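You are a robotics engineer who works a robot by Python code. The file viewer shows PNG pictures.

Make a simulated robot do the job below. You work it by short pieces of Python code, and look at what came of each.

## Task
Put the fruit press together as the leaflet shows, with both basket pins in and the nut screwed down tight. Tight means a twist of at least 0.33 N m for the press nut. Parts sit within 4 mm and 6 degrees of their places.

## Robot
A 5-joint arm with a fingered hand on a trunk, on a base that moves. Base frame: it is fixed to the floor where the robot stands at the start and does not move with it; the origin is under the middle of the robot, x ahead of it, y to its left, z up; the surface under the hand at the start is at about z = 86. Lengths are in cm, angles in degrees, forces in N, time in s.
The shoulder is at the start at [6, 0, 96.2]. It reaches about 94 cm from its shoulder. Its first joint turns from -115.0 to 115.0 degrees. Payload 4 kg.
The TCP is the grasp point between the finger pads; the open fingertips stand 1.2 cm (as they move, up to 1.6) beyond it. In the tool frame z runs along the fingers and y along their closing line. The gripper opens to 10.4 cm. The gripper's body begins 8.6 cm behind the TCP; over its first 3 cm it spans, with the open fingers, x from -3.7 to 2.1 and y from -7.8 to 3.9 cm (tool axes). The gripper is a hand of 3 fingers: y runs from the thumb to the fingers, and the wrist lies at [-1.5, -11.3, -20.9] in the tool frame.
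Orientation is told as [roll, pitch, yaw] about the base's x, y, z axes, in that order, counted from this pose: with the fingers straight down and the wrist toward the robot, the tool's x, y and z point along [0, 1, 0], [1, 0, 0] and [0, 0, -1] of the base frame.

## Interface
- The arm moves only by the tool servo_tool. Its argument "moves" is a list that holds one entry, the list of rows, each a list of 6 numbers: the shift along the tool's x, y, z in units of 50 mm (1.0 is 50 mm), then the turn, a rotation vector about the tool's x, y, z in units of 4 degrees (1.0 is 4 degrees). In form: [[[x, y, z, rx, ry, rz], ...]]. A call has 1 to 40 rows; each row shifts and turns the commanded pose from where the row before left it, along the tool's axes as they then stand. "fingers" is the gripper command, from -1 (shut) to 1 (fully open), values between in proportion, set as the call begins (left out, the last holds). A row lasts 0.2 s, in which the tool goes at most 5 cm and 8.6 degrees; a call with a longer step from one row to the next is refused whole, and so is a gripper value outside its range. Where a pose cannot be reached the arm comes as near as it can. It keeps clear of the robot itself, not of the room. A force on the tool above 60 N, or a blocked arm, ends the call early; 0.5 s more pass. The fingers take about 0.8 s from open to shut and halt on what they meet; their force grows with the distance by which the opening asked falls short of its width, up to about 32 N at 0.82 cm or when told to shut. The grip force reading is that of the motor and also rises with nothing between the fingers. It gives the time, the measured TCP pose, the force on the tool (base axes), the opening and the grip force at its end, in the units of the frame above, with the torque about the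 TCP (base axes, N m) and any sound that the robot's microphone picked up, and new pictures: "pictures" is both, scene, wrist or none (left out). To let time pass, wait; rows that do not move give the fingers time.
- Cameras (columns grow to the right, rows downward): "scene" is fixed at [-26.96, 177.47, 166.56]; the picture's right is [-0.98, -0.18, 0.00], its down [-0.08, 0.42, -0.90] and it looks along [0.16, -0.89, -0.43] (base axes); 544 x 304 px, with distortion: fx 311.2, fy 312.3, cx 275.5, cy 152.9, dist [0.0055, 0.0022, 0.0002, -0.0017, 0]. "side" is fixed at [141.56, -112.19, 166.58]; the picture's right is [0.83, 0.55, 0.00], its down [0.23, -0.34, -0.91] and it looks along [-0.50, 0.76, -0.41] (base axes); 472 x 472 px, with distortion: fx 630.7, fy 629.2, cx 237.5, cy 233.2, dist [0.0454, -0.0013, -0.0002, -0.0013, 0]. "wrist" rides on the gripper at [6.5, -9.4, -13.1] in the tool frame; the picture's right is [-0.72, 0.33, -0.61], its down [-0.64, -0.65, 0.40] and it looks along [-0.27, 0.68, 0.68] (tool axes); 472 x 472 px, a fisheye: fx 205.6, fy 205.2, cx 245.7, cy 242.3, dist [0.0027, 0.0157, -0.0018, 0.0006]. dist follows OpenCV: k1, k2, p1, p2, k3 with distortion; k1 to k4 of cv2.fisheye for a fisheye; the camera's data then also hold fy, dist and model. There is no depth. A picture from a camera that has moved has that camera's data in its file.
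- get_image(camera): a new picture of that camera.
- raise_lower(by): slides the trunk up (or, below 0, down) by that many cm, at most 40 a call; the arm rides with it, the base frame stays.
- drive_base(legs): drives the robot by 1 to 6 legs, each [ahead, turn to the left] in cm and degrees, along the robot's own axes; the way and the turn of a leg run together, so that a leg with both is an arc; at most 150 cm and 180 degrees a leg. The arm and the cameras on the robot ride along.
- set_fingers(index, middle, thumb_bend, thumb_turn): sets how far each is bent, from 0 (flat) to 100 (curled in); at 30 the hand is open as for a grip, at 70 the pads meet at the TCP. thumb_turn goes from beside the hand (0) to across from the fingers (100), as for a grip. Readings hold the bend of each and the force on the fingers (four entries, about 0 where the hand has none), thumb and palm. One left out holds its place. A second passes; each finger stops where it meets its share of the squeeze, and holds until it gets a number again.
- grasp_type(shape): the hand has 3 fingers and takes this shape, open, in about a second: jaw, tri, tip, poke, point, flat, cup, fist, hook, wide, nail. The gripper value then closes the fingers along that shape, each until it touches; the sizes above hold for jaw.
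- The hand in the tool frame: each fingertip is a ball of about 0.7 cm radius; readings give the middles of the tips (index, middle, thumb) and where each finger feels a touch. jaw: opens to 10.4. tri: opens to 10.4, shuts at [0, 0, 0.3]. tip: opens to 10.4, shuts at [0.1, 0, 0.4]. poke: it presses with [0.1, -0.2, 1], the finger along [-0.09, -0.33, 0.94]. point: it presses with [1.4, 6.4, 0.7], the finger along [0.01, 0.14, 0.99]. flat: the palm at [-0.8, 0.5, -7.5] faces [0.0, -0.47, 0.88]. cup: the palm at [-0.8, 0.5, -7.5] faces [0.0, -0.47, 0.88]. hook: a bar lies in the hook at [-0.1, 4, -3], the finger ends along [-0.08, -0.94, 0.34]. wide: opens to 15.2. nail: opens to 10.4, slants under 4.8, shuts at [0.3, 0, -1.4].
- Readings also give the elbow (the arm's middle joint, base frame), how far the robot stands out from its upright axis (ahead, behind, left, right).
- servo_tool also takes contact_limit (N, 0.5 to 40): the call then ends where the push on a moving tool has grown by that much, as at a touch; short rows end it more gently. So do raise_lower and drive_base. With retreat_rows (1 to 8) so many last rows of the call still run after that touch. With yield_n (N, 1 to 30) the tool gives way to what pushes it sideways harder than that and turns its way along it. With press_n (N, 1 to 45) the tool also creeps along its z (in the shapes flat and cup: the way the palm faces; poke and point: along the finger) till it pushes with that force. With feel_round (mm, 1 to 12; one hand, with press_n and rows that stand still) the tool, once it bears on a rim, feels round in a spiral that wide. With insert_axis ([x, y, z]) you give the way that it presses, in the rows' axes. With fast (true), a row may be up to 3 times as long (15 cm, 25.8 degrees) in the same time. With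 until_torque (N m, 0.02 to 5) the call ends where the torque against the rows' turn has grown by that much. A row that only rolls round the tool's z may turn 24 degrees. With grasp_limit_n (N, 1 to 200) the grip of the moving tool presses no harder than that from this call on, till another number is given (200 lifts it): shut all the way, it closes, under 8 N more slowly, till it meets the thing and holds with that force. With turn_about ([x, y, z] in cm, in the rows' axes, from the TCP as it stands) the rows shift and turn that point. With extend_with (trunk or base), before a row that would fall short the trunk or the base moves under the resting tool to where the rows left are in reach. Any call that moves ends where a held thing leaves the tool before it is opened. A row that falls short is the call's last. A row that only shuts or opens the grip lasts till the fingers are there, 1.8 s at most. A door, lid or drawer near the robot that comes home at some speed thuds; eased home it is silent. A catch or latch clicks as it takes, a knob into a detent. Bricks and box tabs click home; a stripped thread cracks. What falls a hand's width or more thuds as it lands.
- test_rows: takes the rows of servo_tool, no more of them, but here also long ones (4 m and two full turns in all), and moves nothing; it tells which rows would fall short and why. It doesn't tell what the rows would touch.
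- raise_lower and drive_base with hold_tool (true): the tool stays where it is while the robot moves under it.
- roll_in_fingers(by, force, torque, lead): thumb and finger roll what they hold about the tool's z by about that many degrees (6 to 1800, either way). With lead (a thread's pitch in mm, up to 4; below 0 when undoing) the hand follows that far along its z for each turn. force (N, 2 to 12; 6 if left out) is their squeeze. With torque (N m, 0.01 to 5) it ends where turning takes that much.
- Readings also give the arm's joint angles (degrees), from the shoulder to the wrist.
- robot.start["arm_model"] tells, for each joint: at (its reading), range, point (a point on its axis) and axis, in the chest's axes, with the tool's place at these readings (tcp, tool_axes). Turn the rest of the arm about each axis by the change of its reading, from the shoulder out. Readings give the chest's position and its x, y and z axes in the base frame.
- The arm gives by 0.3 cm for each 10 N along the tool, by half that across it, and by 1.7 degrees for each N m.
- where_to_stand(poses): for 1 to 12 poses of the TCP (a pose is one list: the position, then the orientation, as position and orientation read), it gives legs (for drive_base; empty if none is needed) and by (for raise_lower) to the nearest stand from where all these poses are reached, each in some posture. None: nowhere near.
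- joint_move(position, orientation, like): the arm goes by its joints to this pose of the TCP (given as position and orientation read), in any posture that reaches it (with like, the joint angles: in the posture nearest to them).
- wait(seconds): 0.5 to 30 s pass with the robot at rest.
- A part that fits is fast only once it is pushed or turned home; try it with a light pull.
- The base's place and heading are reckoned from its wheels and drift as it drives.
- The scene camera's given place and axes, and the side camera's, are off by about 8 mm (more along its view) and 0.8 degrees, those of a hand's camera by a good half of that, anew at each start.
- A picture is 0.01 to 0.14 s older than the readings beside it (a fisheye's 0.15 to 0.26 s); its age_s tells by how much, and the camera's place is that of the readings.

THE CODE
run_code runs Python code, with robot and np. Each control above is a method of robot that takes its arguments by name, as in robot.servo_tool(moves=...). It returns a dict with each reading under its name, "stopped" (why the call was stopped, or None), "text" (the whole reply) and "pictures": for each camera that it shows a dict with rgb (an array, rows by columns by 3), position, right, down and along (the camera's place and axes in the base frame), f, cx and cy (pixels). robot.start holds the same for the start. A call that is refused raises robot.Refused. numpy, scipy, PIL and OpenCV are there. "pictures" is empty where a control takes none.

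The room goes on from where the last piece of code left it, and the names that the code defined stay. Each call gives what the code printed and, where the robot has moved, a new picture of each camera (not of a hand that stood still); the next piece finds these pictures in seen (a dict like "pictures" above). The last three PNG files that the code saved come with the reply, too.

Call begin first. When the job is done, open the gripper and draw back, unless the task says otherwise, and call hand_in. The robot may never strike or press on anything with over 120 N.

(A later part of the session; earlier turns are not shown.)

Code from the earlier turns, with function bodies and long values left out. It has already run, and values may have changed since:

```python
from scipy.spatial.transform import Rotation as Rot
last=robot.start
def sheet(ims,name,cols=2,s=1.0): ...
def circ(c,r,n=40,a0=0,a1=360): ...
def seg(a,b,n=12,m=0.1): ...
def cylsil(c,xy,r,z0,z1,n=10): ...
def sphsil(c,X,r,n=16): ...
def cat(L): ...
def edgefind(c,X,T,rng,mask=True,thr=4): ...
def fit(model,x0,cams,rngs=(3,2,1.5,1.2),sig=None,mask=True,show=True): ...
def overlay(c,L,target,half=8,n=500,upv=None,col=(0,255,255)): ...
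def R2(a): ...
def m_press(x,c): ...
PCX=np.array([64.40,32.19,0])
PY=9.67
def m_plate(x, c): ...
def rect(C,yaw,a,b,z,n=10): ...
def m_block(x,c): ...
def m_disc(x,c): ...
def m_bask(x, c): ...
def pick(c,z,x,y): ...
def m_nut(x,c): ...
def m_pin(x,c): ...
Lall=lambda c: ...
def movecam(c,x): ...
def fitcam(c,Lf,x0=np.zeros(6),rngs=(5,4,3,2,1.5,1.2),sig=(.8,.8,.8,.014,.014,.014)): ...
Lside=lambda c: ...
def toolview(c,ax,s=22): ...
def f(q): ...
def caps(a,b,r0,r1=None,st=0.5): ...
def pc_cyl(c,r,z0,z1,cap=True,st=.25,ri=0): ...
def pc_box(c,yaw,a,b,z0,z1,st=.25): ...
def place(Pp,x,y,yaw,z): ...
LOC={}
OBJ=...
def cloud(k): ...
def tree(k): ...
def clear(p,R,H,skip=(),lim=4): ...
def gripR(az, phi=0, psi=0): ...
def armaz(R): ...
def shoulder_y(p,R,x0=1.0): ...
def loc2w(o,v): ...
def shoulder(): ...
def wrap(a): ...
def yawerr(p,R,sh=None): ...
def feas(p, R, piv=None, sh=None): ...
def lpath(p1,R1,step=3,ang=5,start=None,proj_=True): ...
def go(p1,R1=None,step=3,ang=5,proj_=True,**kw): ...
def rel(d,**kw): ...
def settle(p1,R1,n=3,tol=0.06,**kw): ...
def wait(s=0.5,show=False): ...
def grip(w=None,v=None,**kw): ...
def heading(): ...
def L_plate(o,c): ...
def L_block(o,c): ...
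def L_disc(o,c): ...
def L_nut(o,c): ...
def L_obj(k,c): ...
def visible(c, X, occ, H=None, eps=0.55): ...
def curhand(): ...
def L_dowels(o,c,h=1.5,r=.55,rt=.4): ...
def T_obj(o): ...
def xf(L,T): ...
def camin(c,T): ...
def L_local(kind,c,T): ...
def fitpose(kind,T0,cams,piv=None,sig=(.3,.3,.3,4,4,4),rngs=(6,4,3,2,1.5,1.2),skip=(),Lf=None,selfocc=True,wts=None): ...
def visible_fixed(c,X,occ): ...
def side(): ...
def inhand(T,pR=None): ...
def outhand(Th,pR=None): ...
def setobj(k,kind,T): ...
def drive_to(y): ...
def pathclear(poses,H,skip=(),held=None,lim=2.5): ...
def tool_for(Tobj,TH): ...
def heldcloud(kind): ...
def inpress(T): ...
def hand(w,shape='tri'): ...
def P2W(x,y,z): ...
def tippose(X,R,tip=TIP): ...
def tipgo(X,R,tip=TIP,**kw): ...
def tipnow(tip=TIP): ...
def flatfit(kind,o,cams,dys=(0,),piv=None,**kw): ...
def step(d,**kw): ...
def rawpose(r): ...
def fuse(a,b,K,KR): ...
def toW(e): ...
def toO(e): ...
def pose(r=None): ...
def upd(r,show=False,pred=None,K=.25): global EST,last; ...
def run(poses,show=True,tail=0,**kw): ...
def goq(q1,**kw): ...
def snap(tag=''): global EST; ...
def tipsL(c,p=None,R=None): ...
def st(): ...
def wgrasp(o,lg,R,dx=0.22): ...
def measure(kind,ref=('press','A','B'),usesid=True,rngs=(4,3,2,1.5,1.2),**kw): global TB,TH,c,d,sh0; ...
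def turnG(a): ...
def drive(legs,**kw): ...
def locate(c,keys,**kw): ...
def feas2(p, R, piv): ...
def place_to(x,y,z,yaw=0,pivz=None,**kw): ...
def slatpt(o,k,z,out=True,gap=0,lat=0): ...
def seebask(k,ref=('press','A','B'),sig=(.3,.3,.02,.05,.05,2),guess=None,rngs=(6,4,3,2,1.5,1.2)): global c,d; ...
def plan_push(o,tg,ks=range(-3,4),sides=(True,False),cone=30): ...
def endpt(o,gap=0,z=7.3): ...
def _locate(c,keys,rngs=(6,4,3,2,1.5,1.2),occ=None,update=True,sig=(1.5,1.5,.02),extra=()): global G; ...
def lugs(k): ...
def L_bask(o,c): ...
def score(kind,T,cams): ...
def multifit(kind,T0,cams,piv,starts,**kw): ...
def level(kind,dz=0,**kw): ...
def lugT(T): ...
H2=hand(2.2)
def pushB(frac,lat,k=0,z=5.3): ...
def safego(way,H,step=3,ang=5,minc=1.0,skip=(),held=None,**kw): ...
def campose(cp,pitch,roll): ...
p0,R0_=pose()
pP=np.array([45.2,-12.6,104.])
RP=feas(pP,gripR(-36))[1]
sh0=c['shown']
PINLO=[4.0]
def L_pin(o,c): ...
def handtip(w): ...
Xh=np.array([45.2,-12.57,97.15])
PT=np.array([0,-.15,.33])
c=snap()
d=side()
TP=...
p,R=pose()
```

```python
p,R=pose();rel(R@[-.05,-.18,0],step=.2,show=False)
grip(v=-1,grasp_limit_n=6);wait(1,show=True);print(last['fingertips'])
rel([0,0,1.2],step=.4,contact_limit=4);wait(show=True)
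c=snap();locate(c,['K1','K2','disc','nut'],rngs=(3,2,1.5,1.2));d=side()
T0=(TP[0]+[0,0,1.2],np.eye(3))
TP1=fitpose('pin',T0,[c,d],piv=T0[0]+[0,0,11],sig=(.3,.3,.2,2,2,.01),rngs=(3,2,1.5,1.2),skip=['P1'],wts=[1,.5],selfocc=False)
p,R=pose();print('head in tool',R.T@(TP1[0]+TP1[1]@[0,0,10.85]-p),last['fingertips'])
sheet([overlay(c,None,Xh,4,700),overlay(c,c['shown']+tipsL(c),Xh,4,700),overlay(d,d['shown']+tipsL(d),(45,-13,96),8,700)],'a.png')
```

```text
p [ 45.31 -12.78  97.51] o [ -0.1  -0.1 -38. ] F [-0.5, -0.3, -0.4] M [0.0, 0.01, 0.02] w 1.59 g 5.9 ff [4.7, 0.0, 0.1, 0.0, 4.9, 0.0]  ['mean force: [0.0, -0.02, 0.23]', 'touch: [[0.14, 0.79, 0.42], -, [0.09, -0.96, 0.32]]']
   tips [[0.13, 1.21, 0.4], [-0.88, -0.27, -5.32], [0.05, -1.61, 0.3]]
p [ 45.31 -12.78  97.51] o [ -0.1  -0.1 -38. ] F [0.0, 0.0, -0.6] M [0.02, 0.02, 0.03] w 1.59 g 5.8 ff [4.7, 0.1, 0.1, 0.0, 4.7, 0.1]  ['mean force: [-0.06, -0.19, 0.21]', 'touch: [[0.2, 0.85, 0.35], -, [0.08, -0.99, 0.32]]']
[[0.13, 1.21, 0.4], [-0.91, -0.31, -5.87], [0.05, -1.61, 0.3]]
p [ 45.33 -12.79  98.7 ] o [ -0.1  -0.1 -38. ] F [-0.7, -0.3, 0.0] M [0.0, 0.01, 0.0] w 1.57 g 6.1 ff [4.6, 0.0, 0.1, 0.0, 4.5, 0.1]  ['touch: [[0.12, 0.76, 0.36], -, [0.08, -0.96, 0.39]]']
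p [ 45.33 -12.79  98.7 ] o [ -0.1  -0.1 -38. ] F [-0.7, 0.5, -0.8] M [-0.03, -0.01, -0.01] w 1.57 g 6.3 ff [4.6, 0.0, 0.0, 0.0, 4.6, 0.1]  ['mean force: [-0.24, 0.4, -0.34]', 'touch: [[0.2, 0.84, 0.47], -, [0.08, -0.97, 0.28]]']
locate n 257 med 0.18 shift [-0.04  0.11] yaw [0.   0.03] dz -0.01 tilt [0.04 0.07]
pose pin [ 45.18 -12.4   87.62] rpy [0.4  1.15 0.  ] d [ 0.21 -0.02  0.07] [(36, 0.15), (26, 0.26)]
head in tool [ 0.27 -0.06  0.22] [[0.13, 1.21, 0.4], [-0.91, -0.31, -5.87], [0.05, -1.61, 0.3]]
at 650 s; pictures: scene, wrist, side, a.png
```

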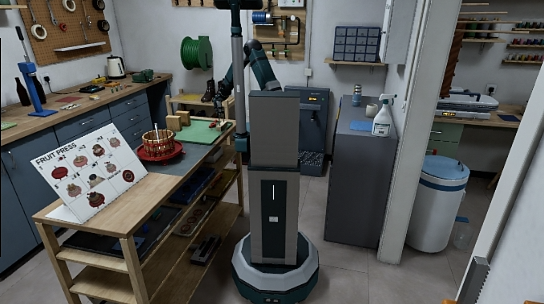

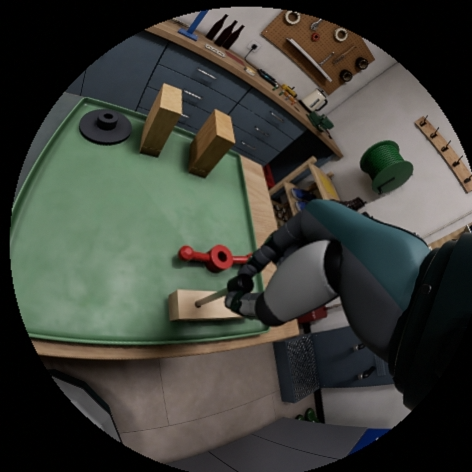

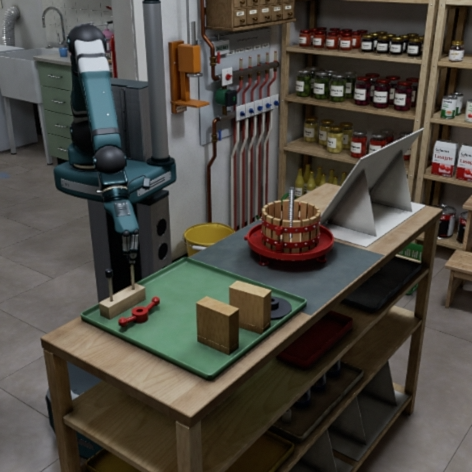

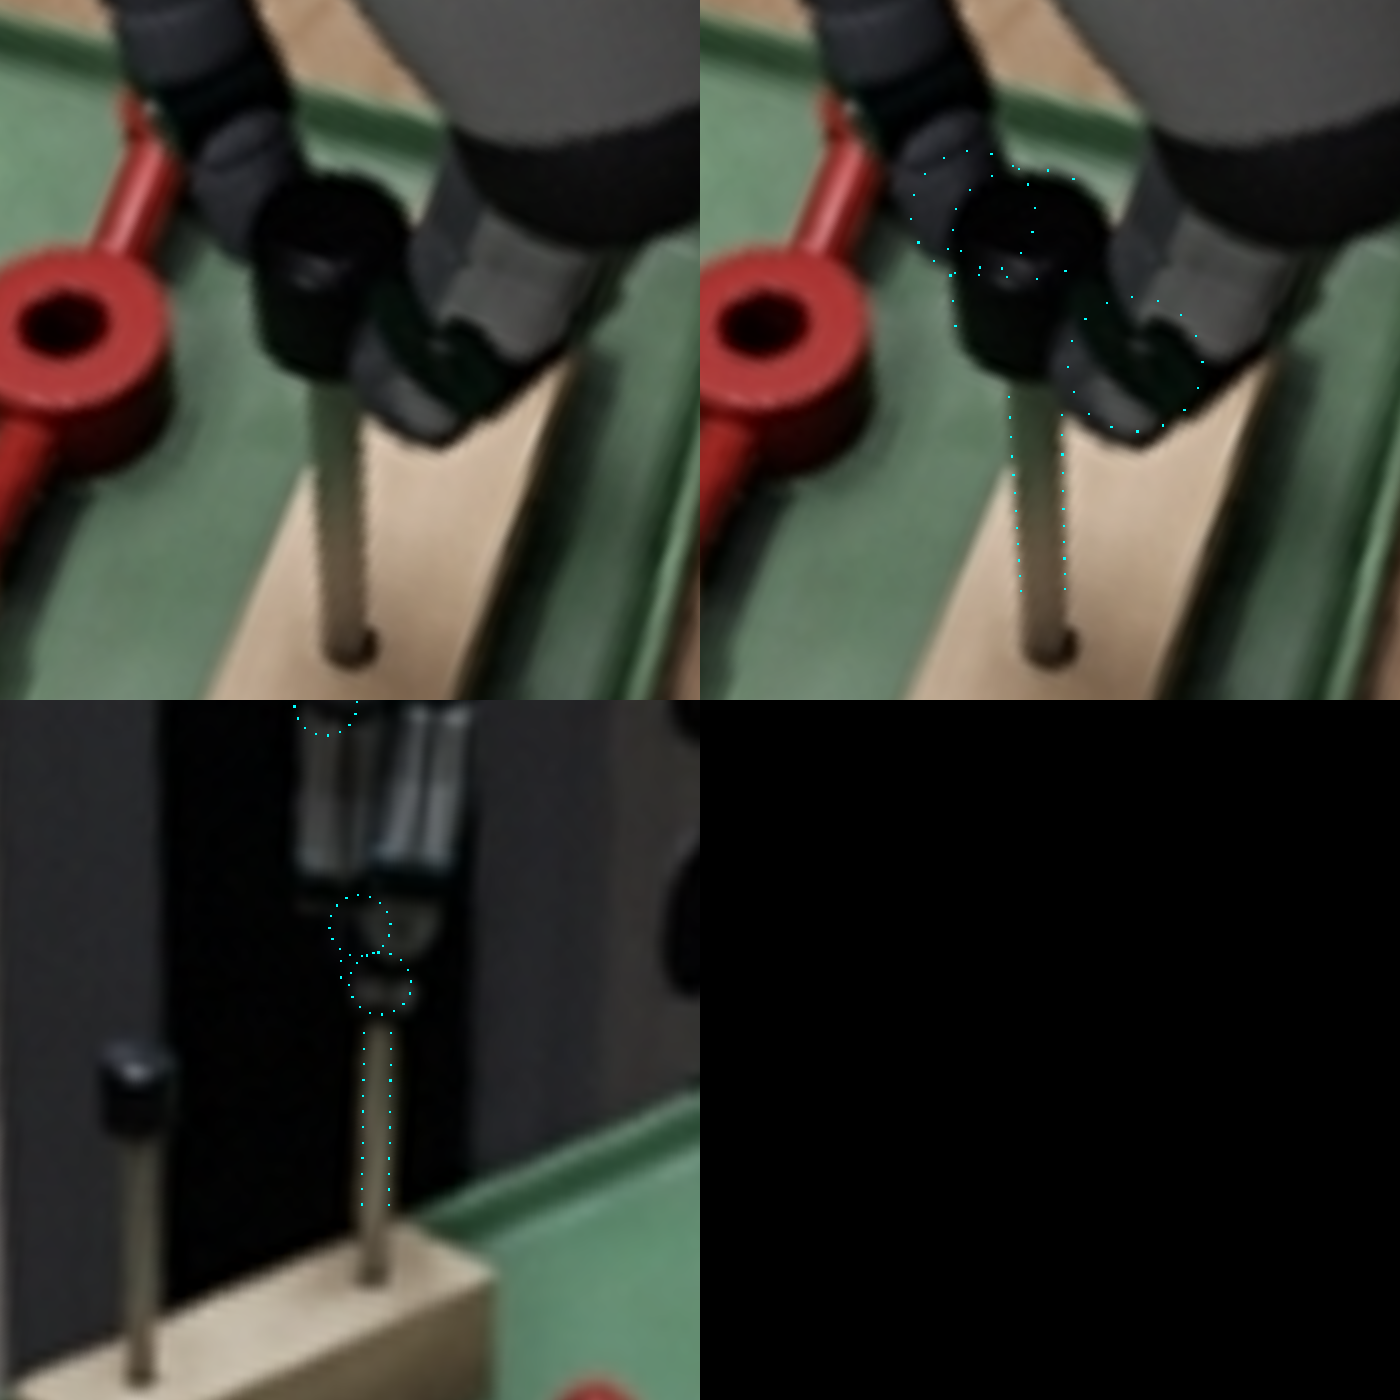

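```python
rel([0,0,4.5],step=.8,contact_limit=4);wait(show=True)
PINLO[0]=1.0
c=snap();locate(c,['K1','K2','disc','nut'],rngs=(3,2,1.5,1.2));d=side()
T0=(TP1[0]+[0,0,4.5],TP1[1]);oP1=OBJ.pop('P1')
TP1=fitpose('pin',T0,[c,d],piv=T0[0]+[0,0,11],sig=(.2,.2,.2,2,2,.01),rngs=(3,2,1.5,1.2),wts=[1,.5],selfocc=False);TH=inhand(TP1)
p,R=pose();print('head in tool',R.T@(TP1[0]+TP1[1]@[0,0,10.85]-p),'tip',R.T@(TP1[0]+TP1[1]@[0,0,.3]-p),last['fingertips'])
tipc=lambda T:[circ(T[0]+T[1]@[0,0,.3],.31,10)]
sheet([overlay(c,None,TP1[0]+[0,0,3],5,700),overlay(c,c['shown']+tipc(TP1),TP1[0]+[0,0,3],5,700),overlay(d,None,TP1[0]+[0,0,5],8,700),overlay(d,d['shown']+tipc(TP1),TP1[0]+[0,0,5],8,700)],'a.png')
```

```text
p [ 45.42 -12.69 103.08] o [ -0.1  -0.1 -38. ] F [-0.2, -1.0, 0.0] M [-0.01, 0.0, -0.05] w 1.29 g 5.8 ff [4.4, 0.0, 0.0, 0.0, 4.4, 0.1]  ['touch: [[0.08, 0.86, 0.44], -, [0.11, -0.83, 0.3]]']
p [ 45.42 -12.69 103.08] o [ -0.1  -0.1 -38. ] F [-1.2, 0.5, 0.8] M [-0.01, -0.02, 0.01] w 1.29 g 6.2 ff [4.4, 0.1, 0.0, 0.0, 4.3, 0.0]  ['mean force: [0.26, -0.04, -0.25]', 'touch: [[0.05, 0.9, 0.35], -, [0.11, -0.9, 0.27]]']
locate n 272 med 0.21 shift [-0.04 -0.03] yaw [0.02 0.1 ] dz 0.06 tilt [0.02 0.03]
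pose pin [ 44.97 -12.39  92.19] rpy [0.29 2.9  0.  ] d [0.13 0.03 0.07] [(36, 0.11), (25, 0.43)]
head in tool [ 0.33 -0.08  0.11] tip [ 0.05 -0.56 10.65] [[-0.04, 1.32, 0.4], [-0.9, -0.16, -5.87], [0.09, -1.53, 0.29]]
at 652 s; pictures: scene, wrist, side, a.png
```

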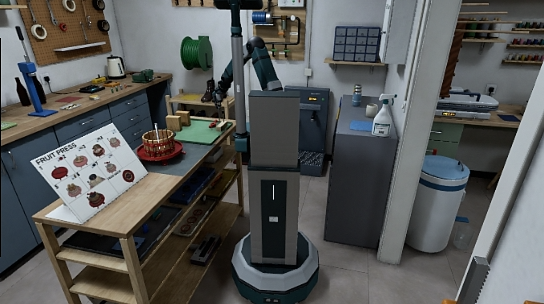

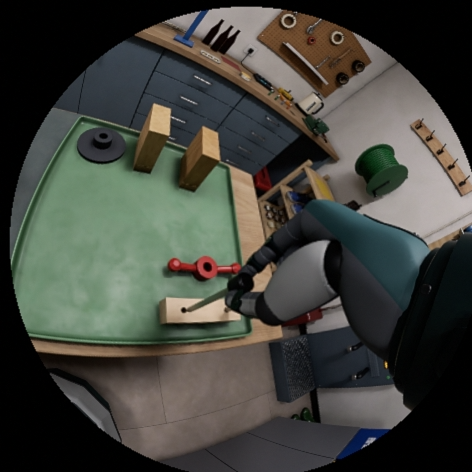

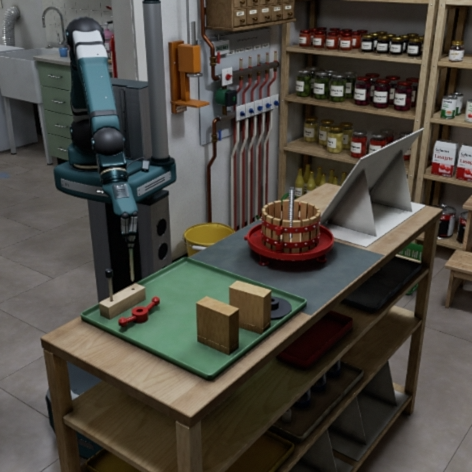

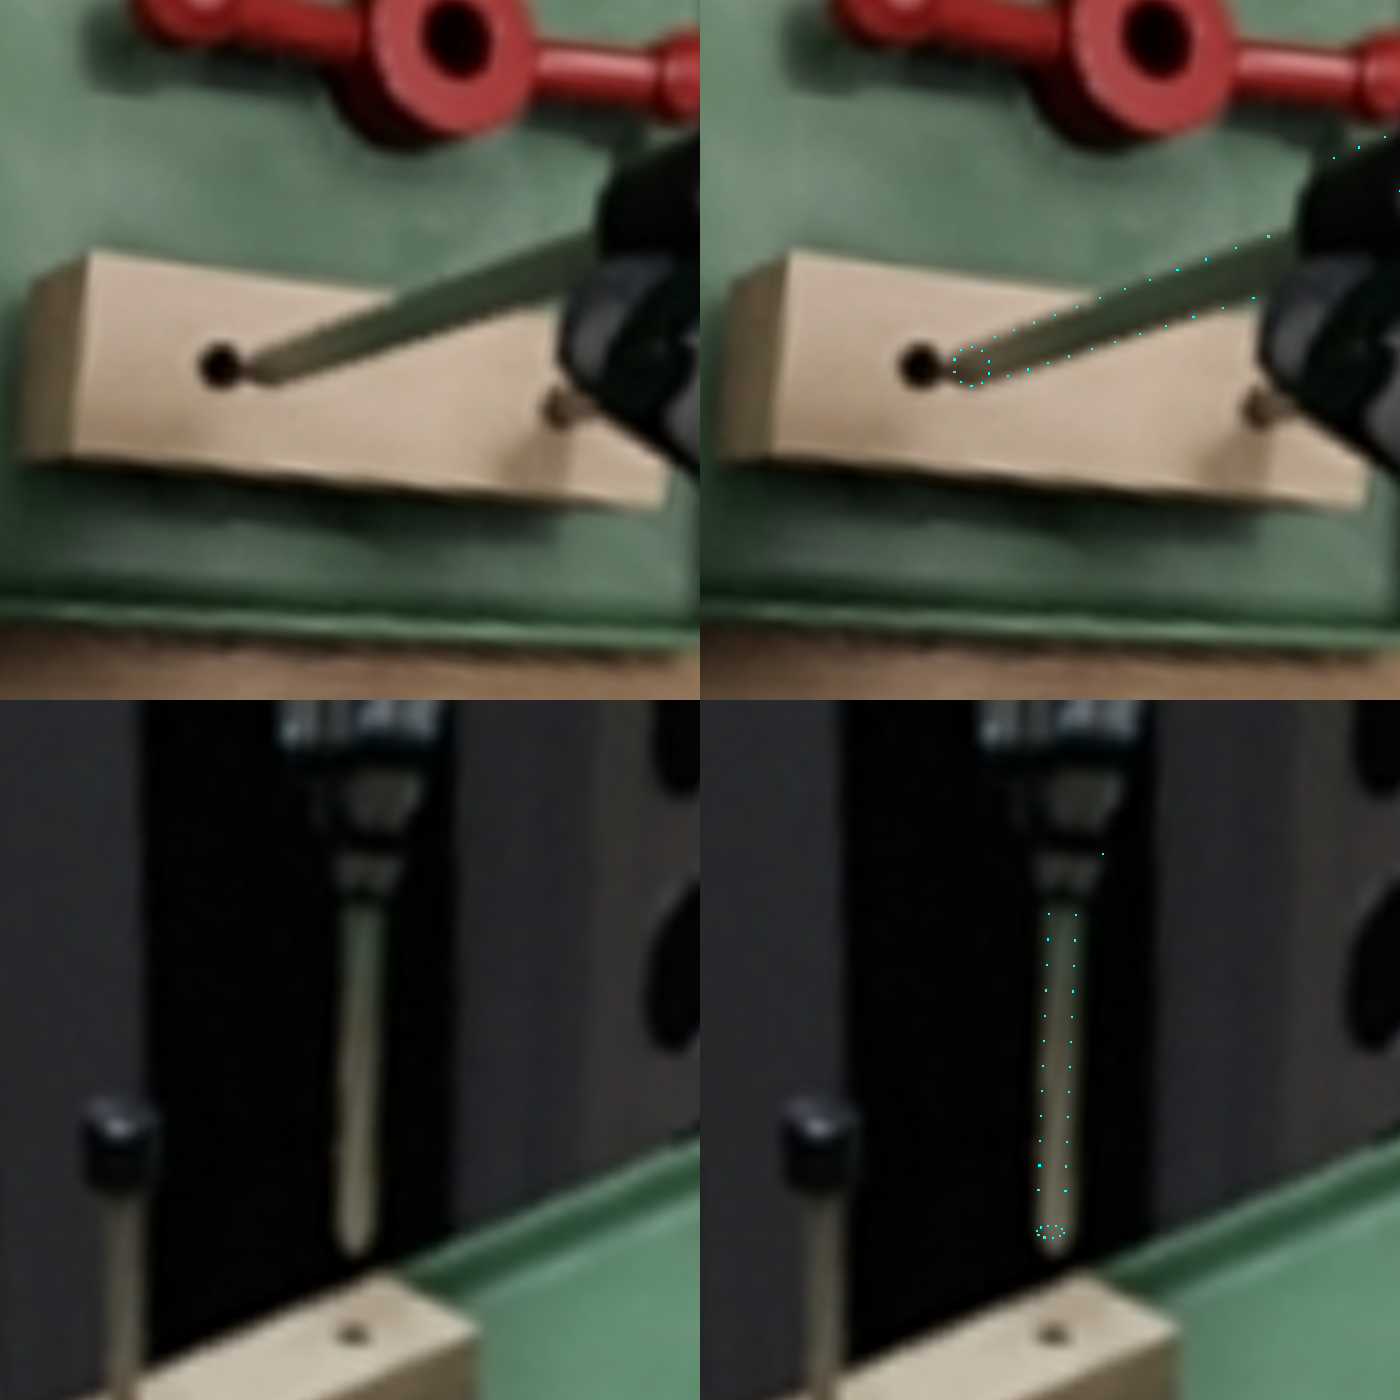

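```python
LOC['pin']=np.vstack([LOC['pin'],[[0,0,z] for z in (-.4,0,.3)]*3])
hl=P2W(.02,9.36,0);Ht=hand(1.6)
way=[((45.4,-12.7,113),RP),((50,20,113),gripR(0)),((52,38,113),gripR(18)),((hl[0],hl[1],111.5),gripR(18))]
if safego(way,Ht,step=2.5,ang=4,held=('pin',TH),minc=.7):
    def seepin(ref=('press','B1','B2'),sig=(.15,.15,.15,2,2,.01),T0=None,rngs=(3,2,1.5,1.2)):
        global TH,TP1,c,d,sh0
        wait();c=snap();locate(c,list(ref),rngs=(3,2,1.5,1.2),extra=[heldcloud('pin')]);sh0=c['shown'];d=side()
        T0=T0 or outhand(TH);TP1=fitpose('pin',T0,[c,d],piv=T0[0]+T0[1]@[0,0,10.85],sig=sig,rngs=rngs,wts=[1,.5],selfocc=False);TH=inhand(TP1)
        p,R=pose();hd=TP1[0]+TP1[1]@[0,0,10.85];tp=TP1[0]+TP1[1]@[0,0,-.3]
        print('head in tool',R.T@(hd-p),'tip',R.T@(tp-p),'| press: head',R2(-PY)@(hd-PCX),'tip',R2(-PY)@(tp-PCX),last['fingertips'])
    seepin()
    X=TP1[0]+[0,0,1]
    sheet([overlay(c,None,X,5,700),overlay(c,sh0+c['shown']+tipc(TP1),X,5,700),overlay(d,None,X+[0,0,4],8,700),overlay(d,d['shown']+tipc(TP1),X+[0,0,4],8,700)],'a.png')
```

```text
clear {'h_B2': (1.29, (62.8, 41.4, 111.5)), 'h_B1': (1.54, (62.8, 41.4, 111.5))}
p [ 63.16  41.12 111.51] o [ 0.3  0.4 15.9] F [-0.2, -0.9, -0.4] M [0.02, 0.0, -0.02] w 1.62 g 6.4 ff [4.6, 0.0, 0.1, 0.0, 4.6, 0.0]  ['touch: [[0.13, 0.78, 0.43], -, [0.09, -1.03, 0.31]]']
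locate n 522 med 0.17 shift [0.06 0.02] yaw [-0.03 -0.17] dz -0.14 tilt [0.13 0.01]
pose pin [ 62.49  41.36 100.45] rpy [ 2.14  1.87 53.79] d [-0.02 -0.01  0.  ] [(40, 0.26), (42, 0.54)]
head in tool [ 0.33 -0.1   0.11] tip [ 0.36 -0.59 11.25] | press: head [  0.19   9.32 111.28] tip [ -0.36   9.36 100.15] [[0.12, 1.32, 0.37], [-0.92, -0.16, -5.79], [-0.03, -1.46, 0.18]]
at 659 s; pictures: scene, wrist, side, a.png
```

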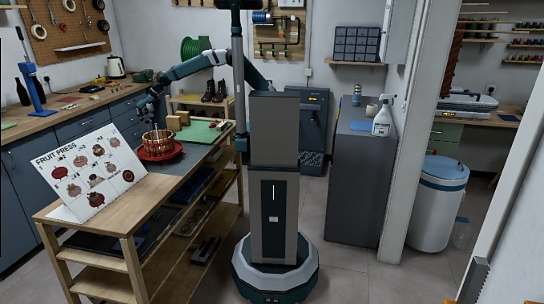

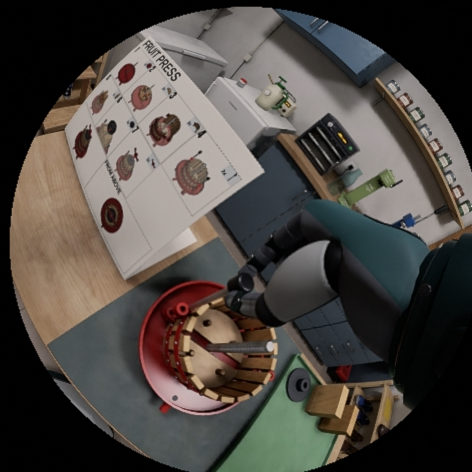

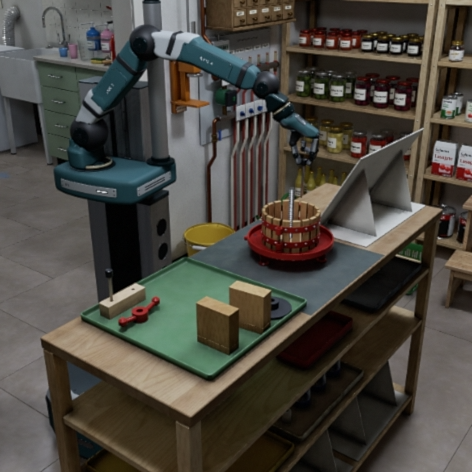

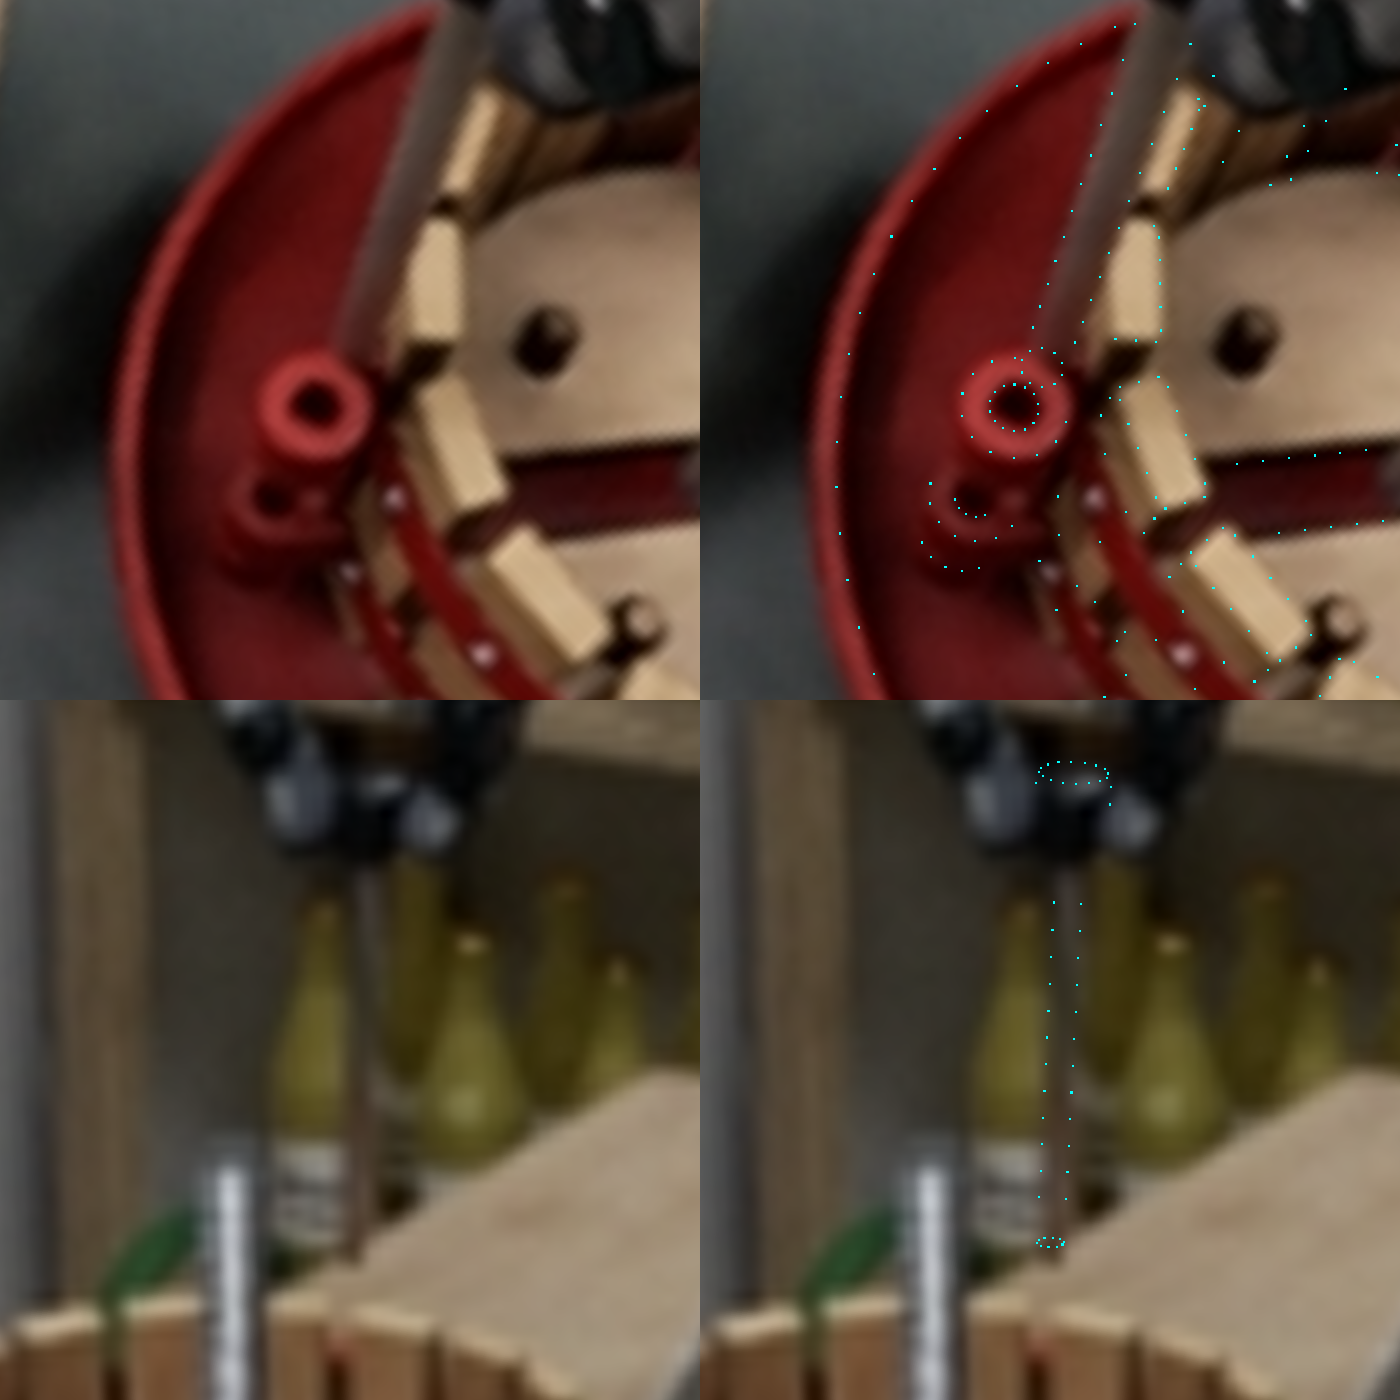

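```python
def pin_to(X,upright=True,**kw):
    T=outhand(TH);p,R=pose();zc=T[1][:,2];Q=np.eye(3)
    if upright:
        ax=np.cross(zc,[0,0,1]);Q=Rot.from_rotvec(ax/np.linalg.norm(ax)*np.arccos(min(1,zc[2]))).as_matrix()
    tipl=TH[0]+TH[1]@[0,0,-.3];return tipgo(X,Q@R,tipl,**kw)
pin_to(P2W(.03,9.33,98.8),step=.5,ang=1.5)
seepin()
def pinshow(s):
    X=P2W(0,s*9.4,98.5)
    sheet([overlay(c,None,X,3.5,700),overlay(c,sh0+c['shown']+tipc(TP1),X,3.5,700),overlay(d,None,X+[0,0,4],8,700),overlay(d,d['shown']+tipc(TP1),X+[0,0,4],8,700)],'a.png')
pinshow(1)
```

```text
p [ 63.08  41.2  110.14] o [-0.3 -2.5 17. ] F [0.2, 0.5, -0.7] M [0.01, -0.01, 0.0] w 1.43 g 5.8 ff [4.1, 0.0, 0.0, 0.0, 4.2, 0.0]  ['touch: [[0.2, 0.81, 0.36], -, [0.24, -0.88, 0.27]]']
locate n 548 med 0.2 shift [-0.05 -0.05] yaw [-0.04 -0.22] dz -0.04 tilt [ 0.08 -0.02]
pose pin [62.76 41.31 99.2 ] rpy [-0.17  1.11 54.71] d [0.02 0.07 0.03] [(38, 0.23), (36, 0.29)]
head in tool [ 0.39 -0.06  0.08] tip [ 0.29 -0.7  11.21] | press: head [  0.04   9.44 110.05] tip [-0.09  9.26 98.9 ] [[0.12, 1.32, 0.37], [-0.92, -0.16, -5.79], [0.1, -1.43, 0.23]]
at 661 s; pictures: scene, wrist, side, a.png
```

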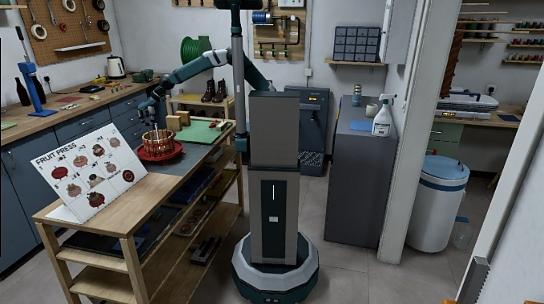

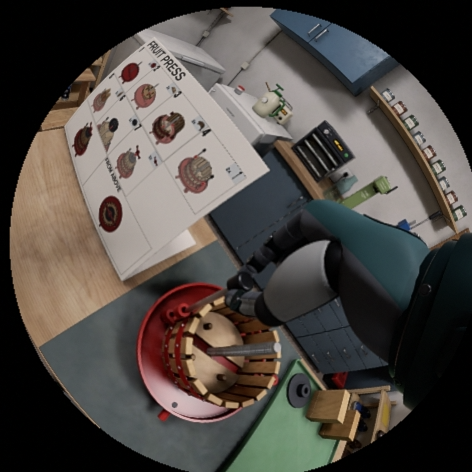

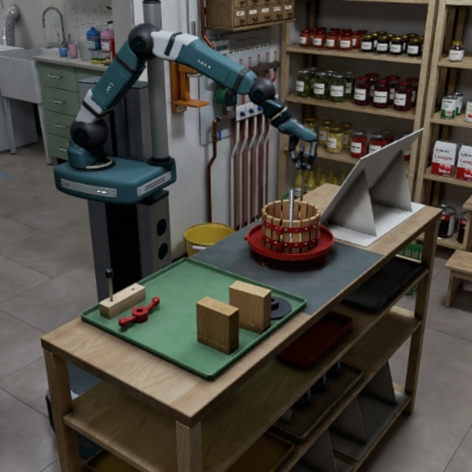

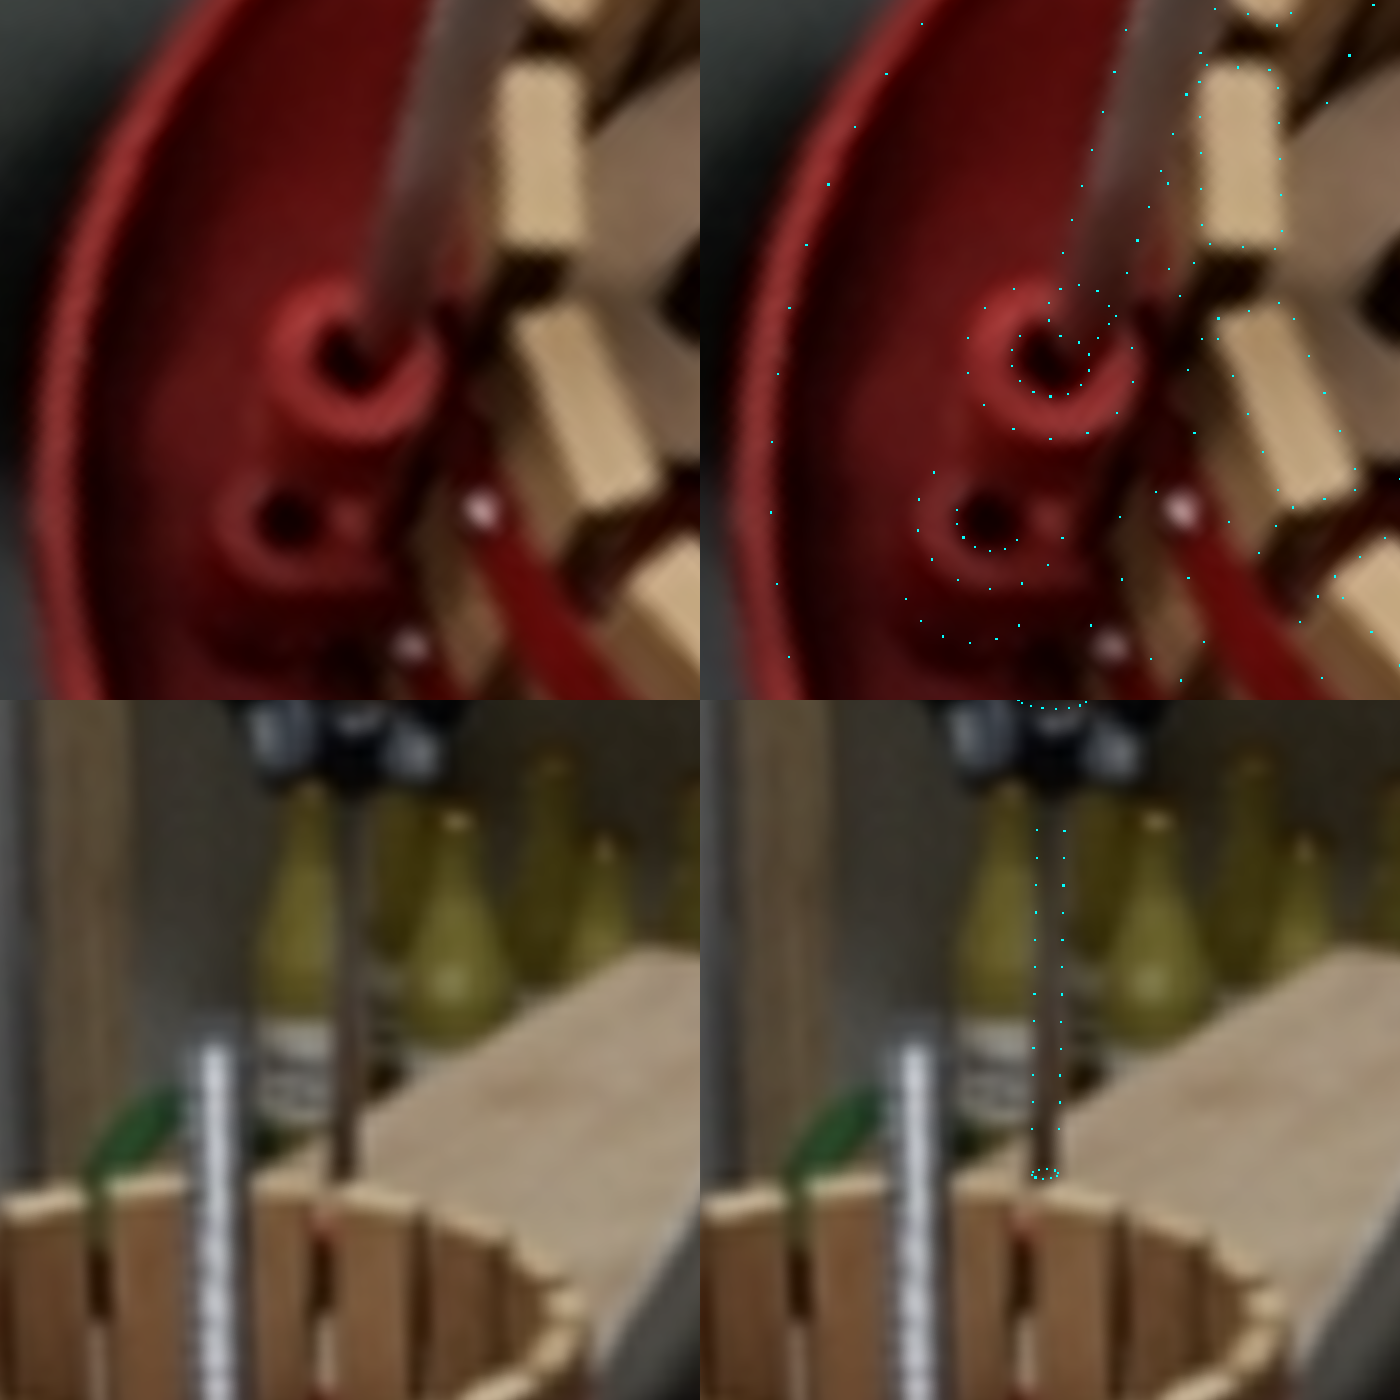

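```python
rel(R2(PY)@[.1,.07,0],step=.2,show=False)
rel([0,0,-3.2],step=.3,contact_limit=2.5);wait(show=True)
PINLO[0]=3.5;seepin();pinshow(1)
```

```text
p [ 63.14  41.23 106.93] o [-0.3 -2.5 16.8] F [0.3, -0.2, -0.2] M [0.02, -0.04, 0.04] w 1.14 g 5.8 ff [5.1, 0.0, 0.1, 0.0, 5.0, 0.0]  ['touch: [[0.06, 0.86, 0.43], -, [0.09, -0.86, 0.32]]']
p [ 63.14  41.23 106.93] o [-0.3 -2.5 16.8] F [0.7, 0.3, 0.6] M [-0.04, 0.0, -0.04] w 1.14 g 6.0 ff [5.0, 0.0, 0.0, 0.0, 5.1, 0.1]  ['mean force: [-0.25, -0.07, 0.23]', 'touch: [[0.02, 0.75, 0.45], -, [0.1, -0.89, 0.32]]']
locate n 530 med 0.19 shift [0.01 0.01] yaw [-0.02 -0.12] dz -0.03 tilt [0.11 0.05]
pose pin [62.82 41.49 95.98] rpy [ 0.15  0.71 54.7 ] d [-0.06 -0.03 -0.03] [(38, 0.18), (36, 0.24)]
head in tool [ 0.37 -0.13  0.1 ] tip [ 0.35 -0.74 11.24] | press: head [  0.12   9.51 106.83] tip [ 0.    9.43 95.68] [[0.12, 1.32, 0.37], [-0.92, -0.16, -5.79], [0.03, -1.53, 0.3]]
at 665 s; pictures: scene, wrist, side, a.png
```

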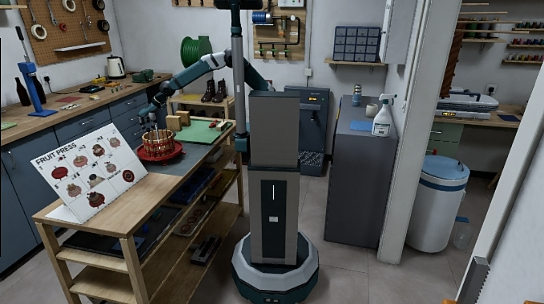

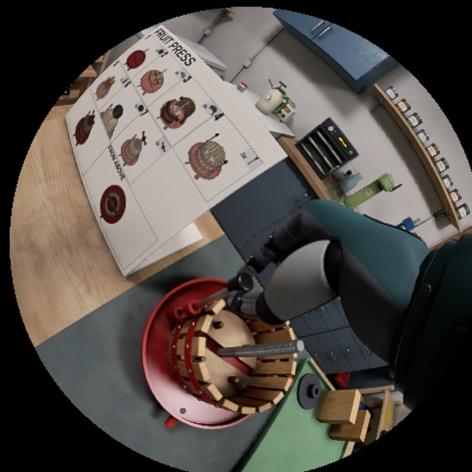

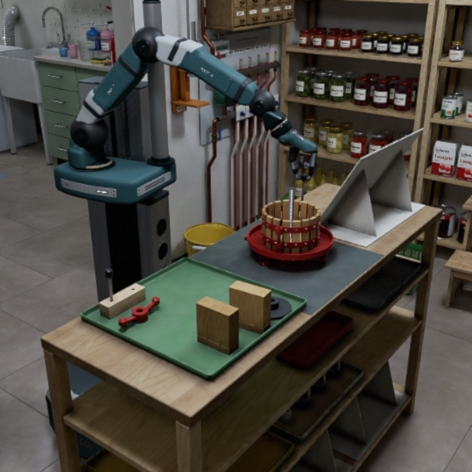

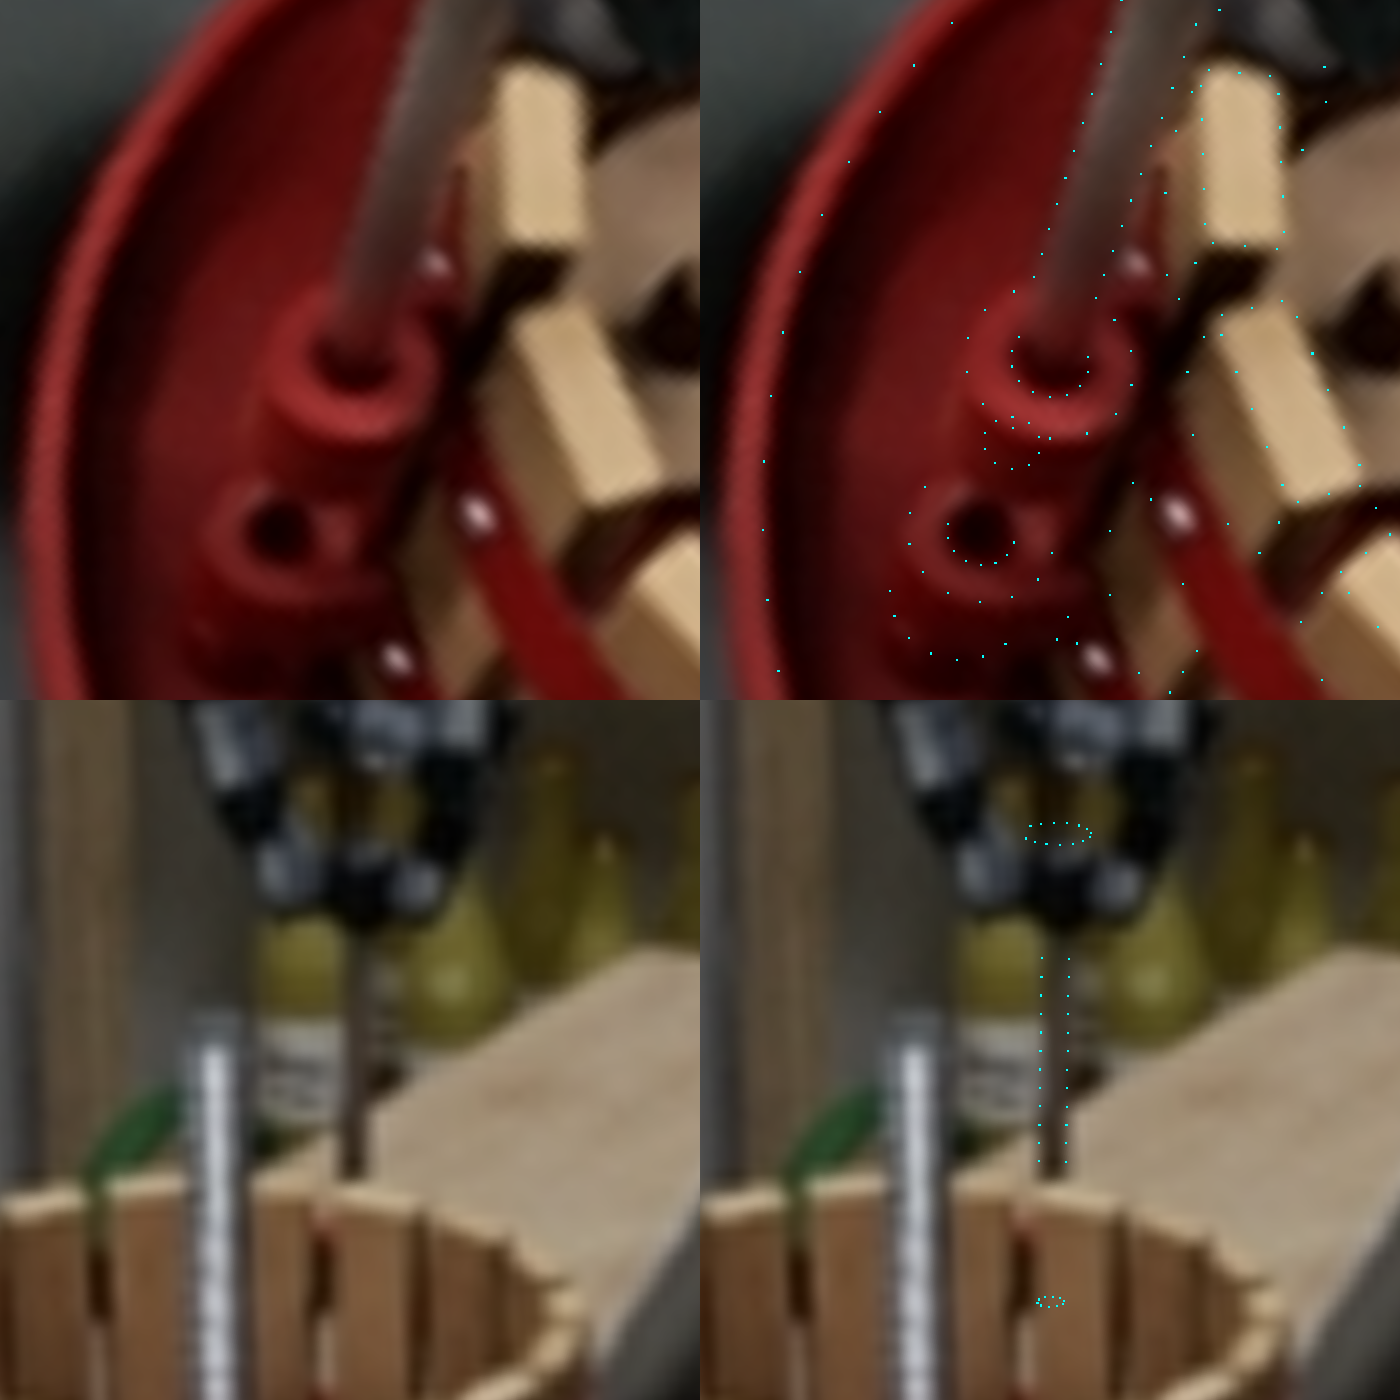

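```python
r=rel(R2(PY)@[-.03,-.03,-5.6],step=.3,contact_limit=2.5);wait(show=True)
PINLO[0]=8;seepin(sig=(.15,.15,.3,1,1,.01));pinshow(1)
```

```text
p [ 63.17  41.24 101.4 ] o [-0.3 -2.5 17. ] F [0.3, 0.3, 2.3] M [0.0, 0.02, -0.01] w 1.38 g 5.9 ff [5.4, 0.0, 0.0, 0.0, 5.6, 0.0]  ['touch: [[0.09, 0.85, 0.33], -, [0.16, -0.93, 0.31]]']
p [ 63.17  41.24 101.4 ] o [-0.3 -2.5 17. ] F [-0.4, 0.3, 2.0] M [0.0, -0.01, 0.01] w 1.38 g 6.6 ff [5.4, 0.0, 0.0, 0.1, 5.7, 0.0]  ['mean force: [-0.25, -0.07, 1.73]', 'touch: [[0.11, 0.78, 0.42], -, [0.2, -0.88, 0.27]]']
locate n 498 med 0.24 shift [-0.02  0.03] yaw [-0.02 -0.1 ] dz 0.03 tilt [ 0.04 -0.03]
pose pin [62.85 41.36 90.52] rpy [-0.18  1.54 54.77] d [0.02 0.02 0.03] [(37, 0.26), (19, 0.54)]
head in tool [ 0.39 -0.1   0.08] tip [ 0.24 -0.81 11.21] | press: head [  0.19   9.53 101.36] tip [ 0.01  9.29 90.22] [[0.05, 1.28, 0.36], [-0.92, -0.16, -5.79], [0.06, -1.48, 0.22]]
at 670 s; pictures: scene, wrist, side, a.png
```

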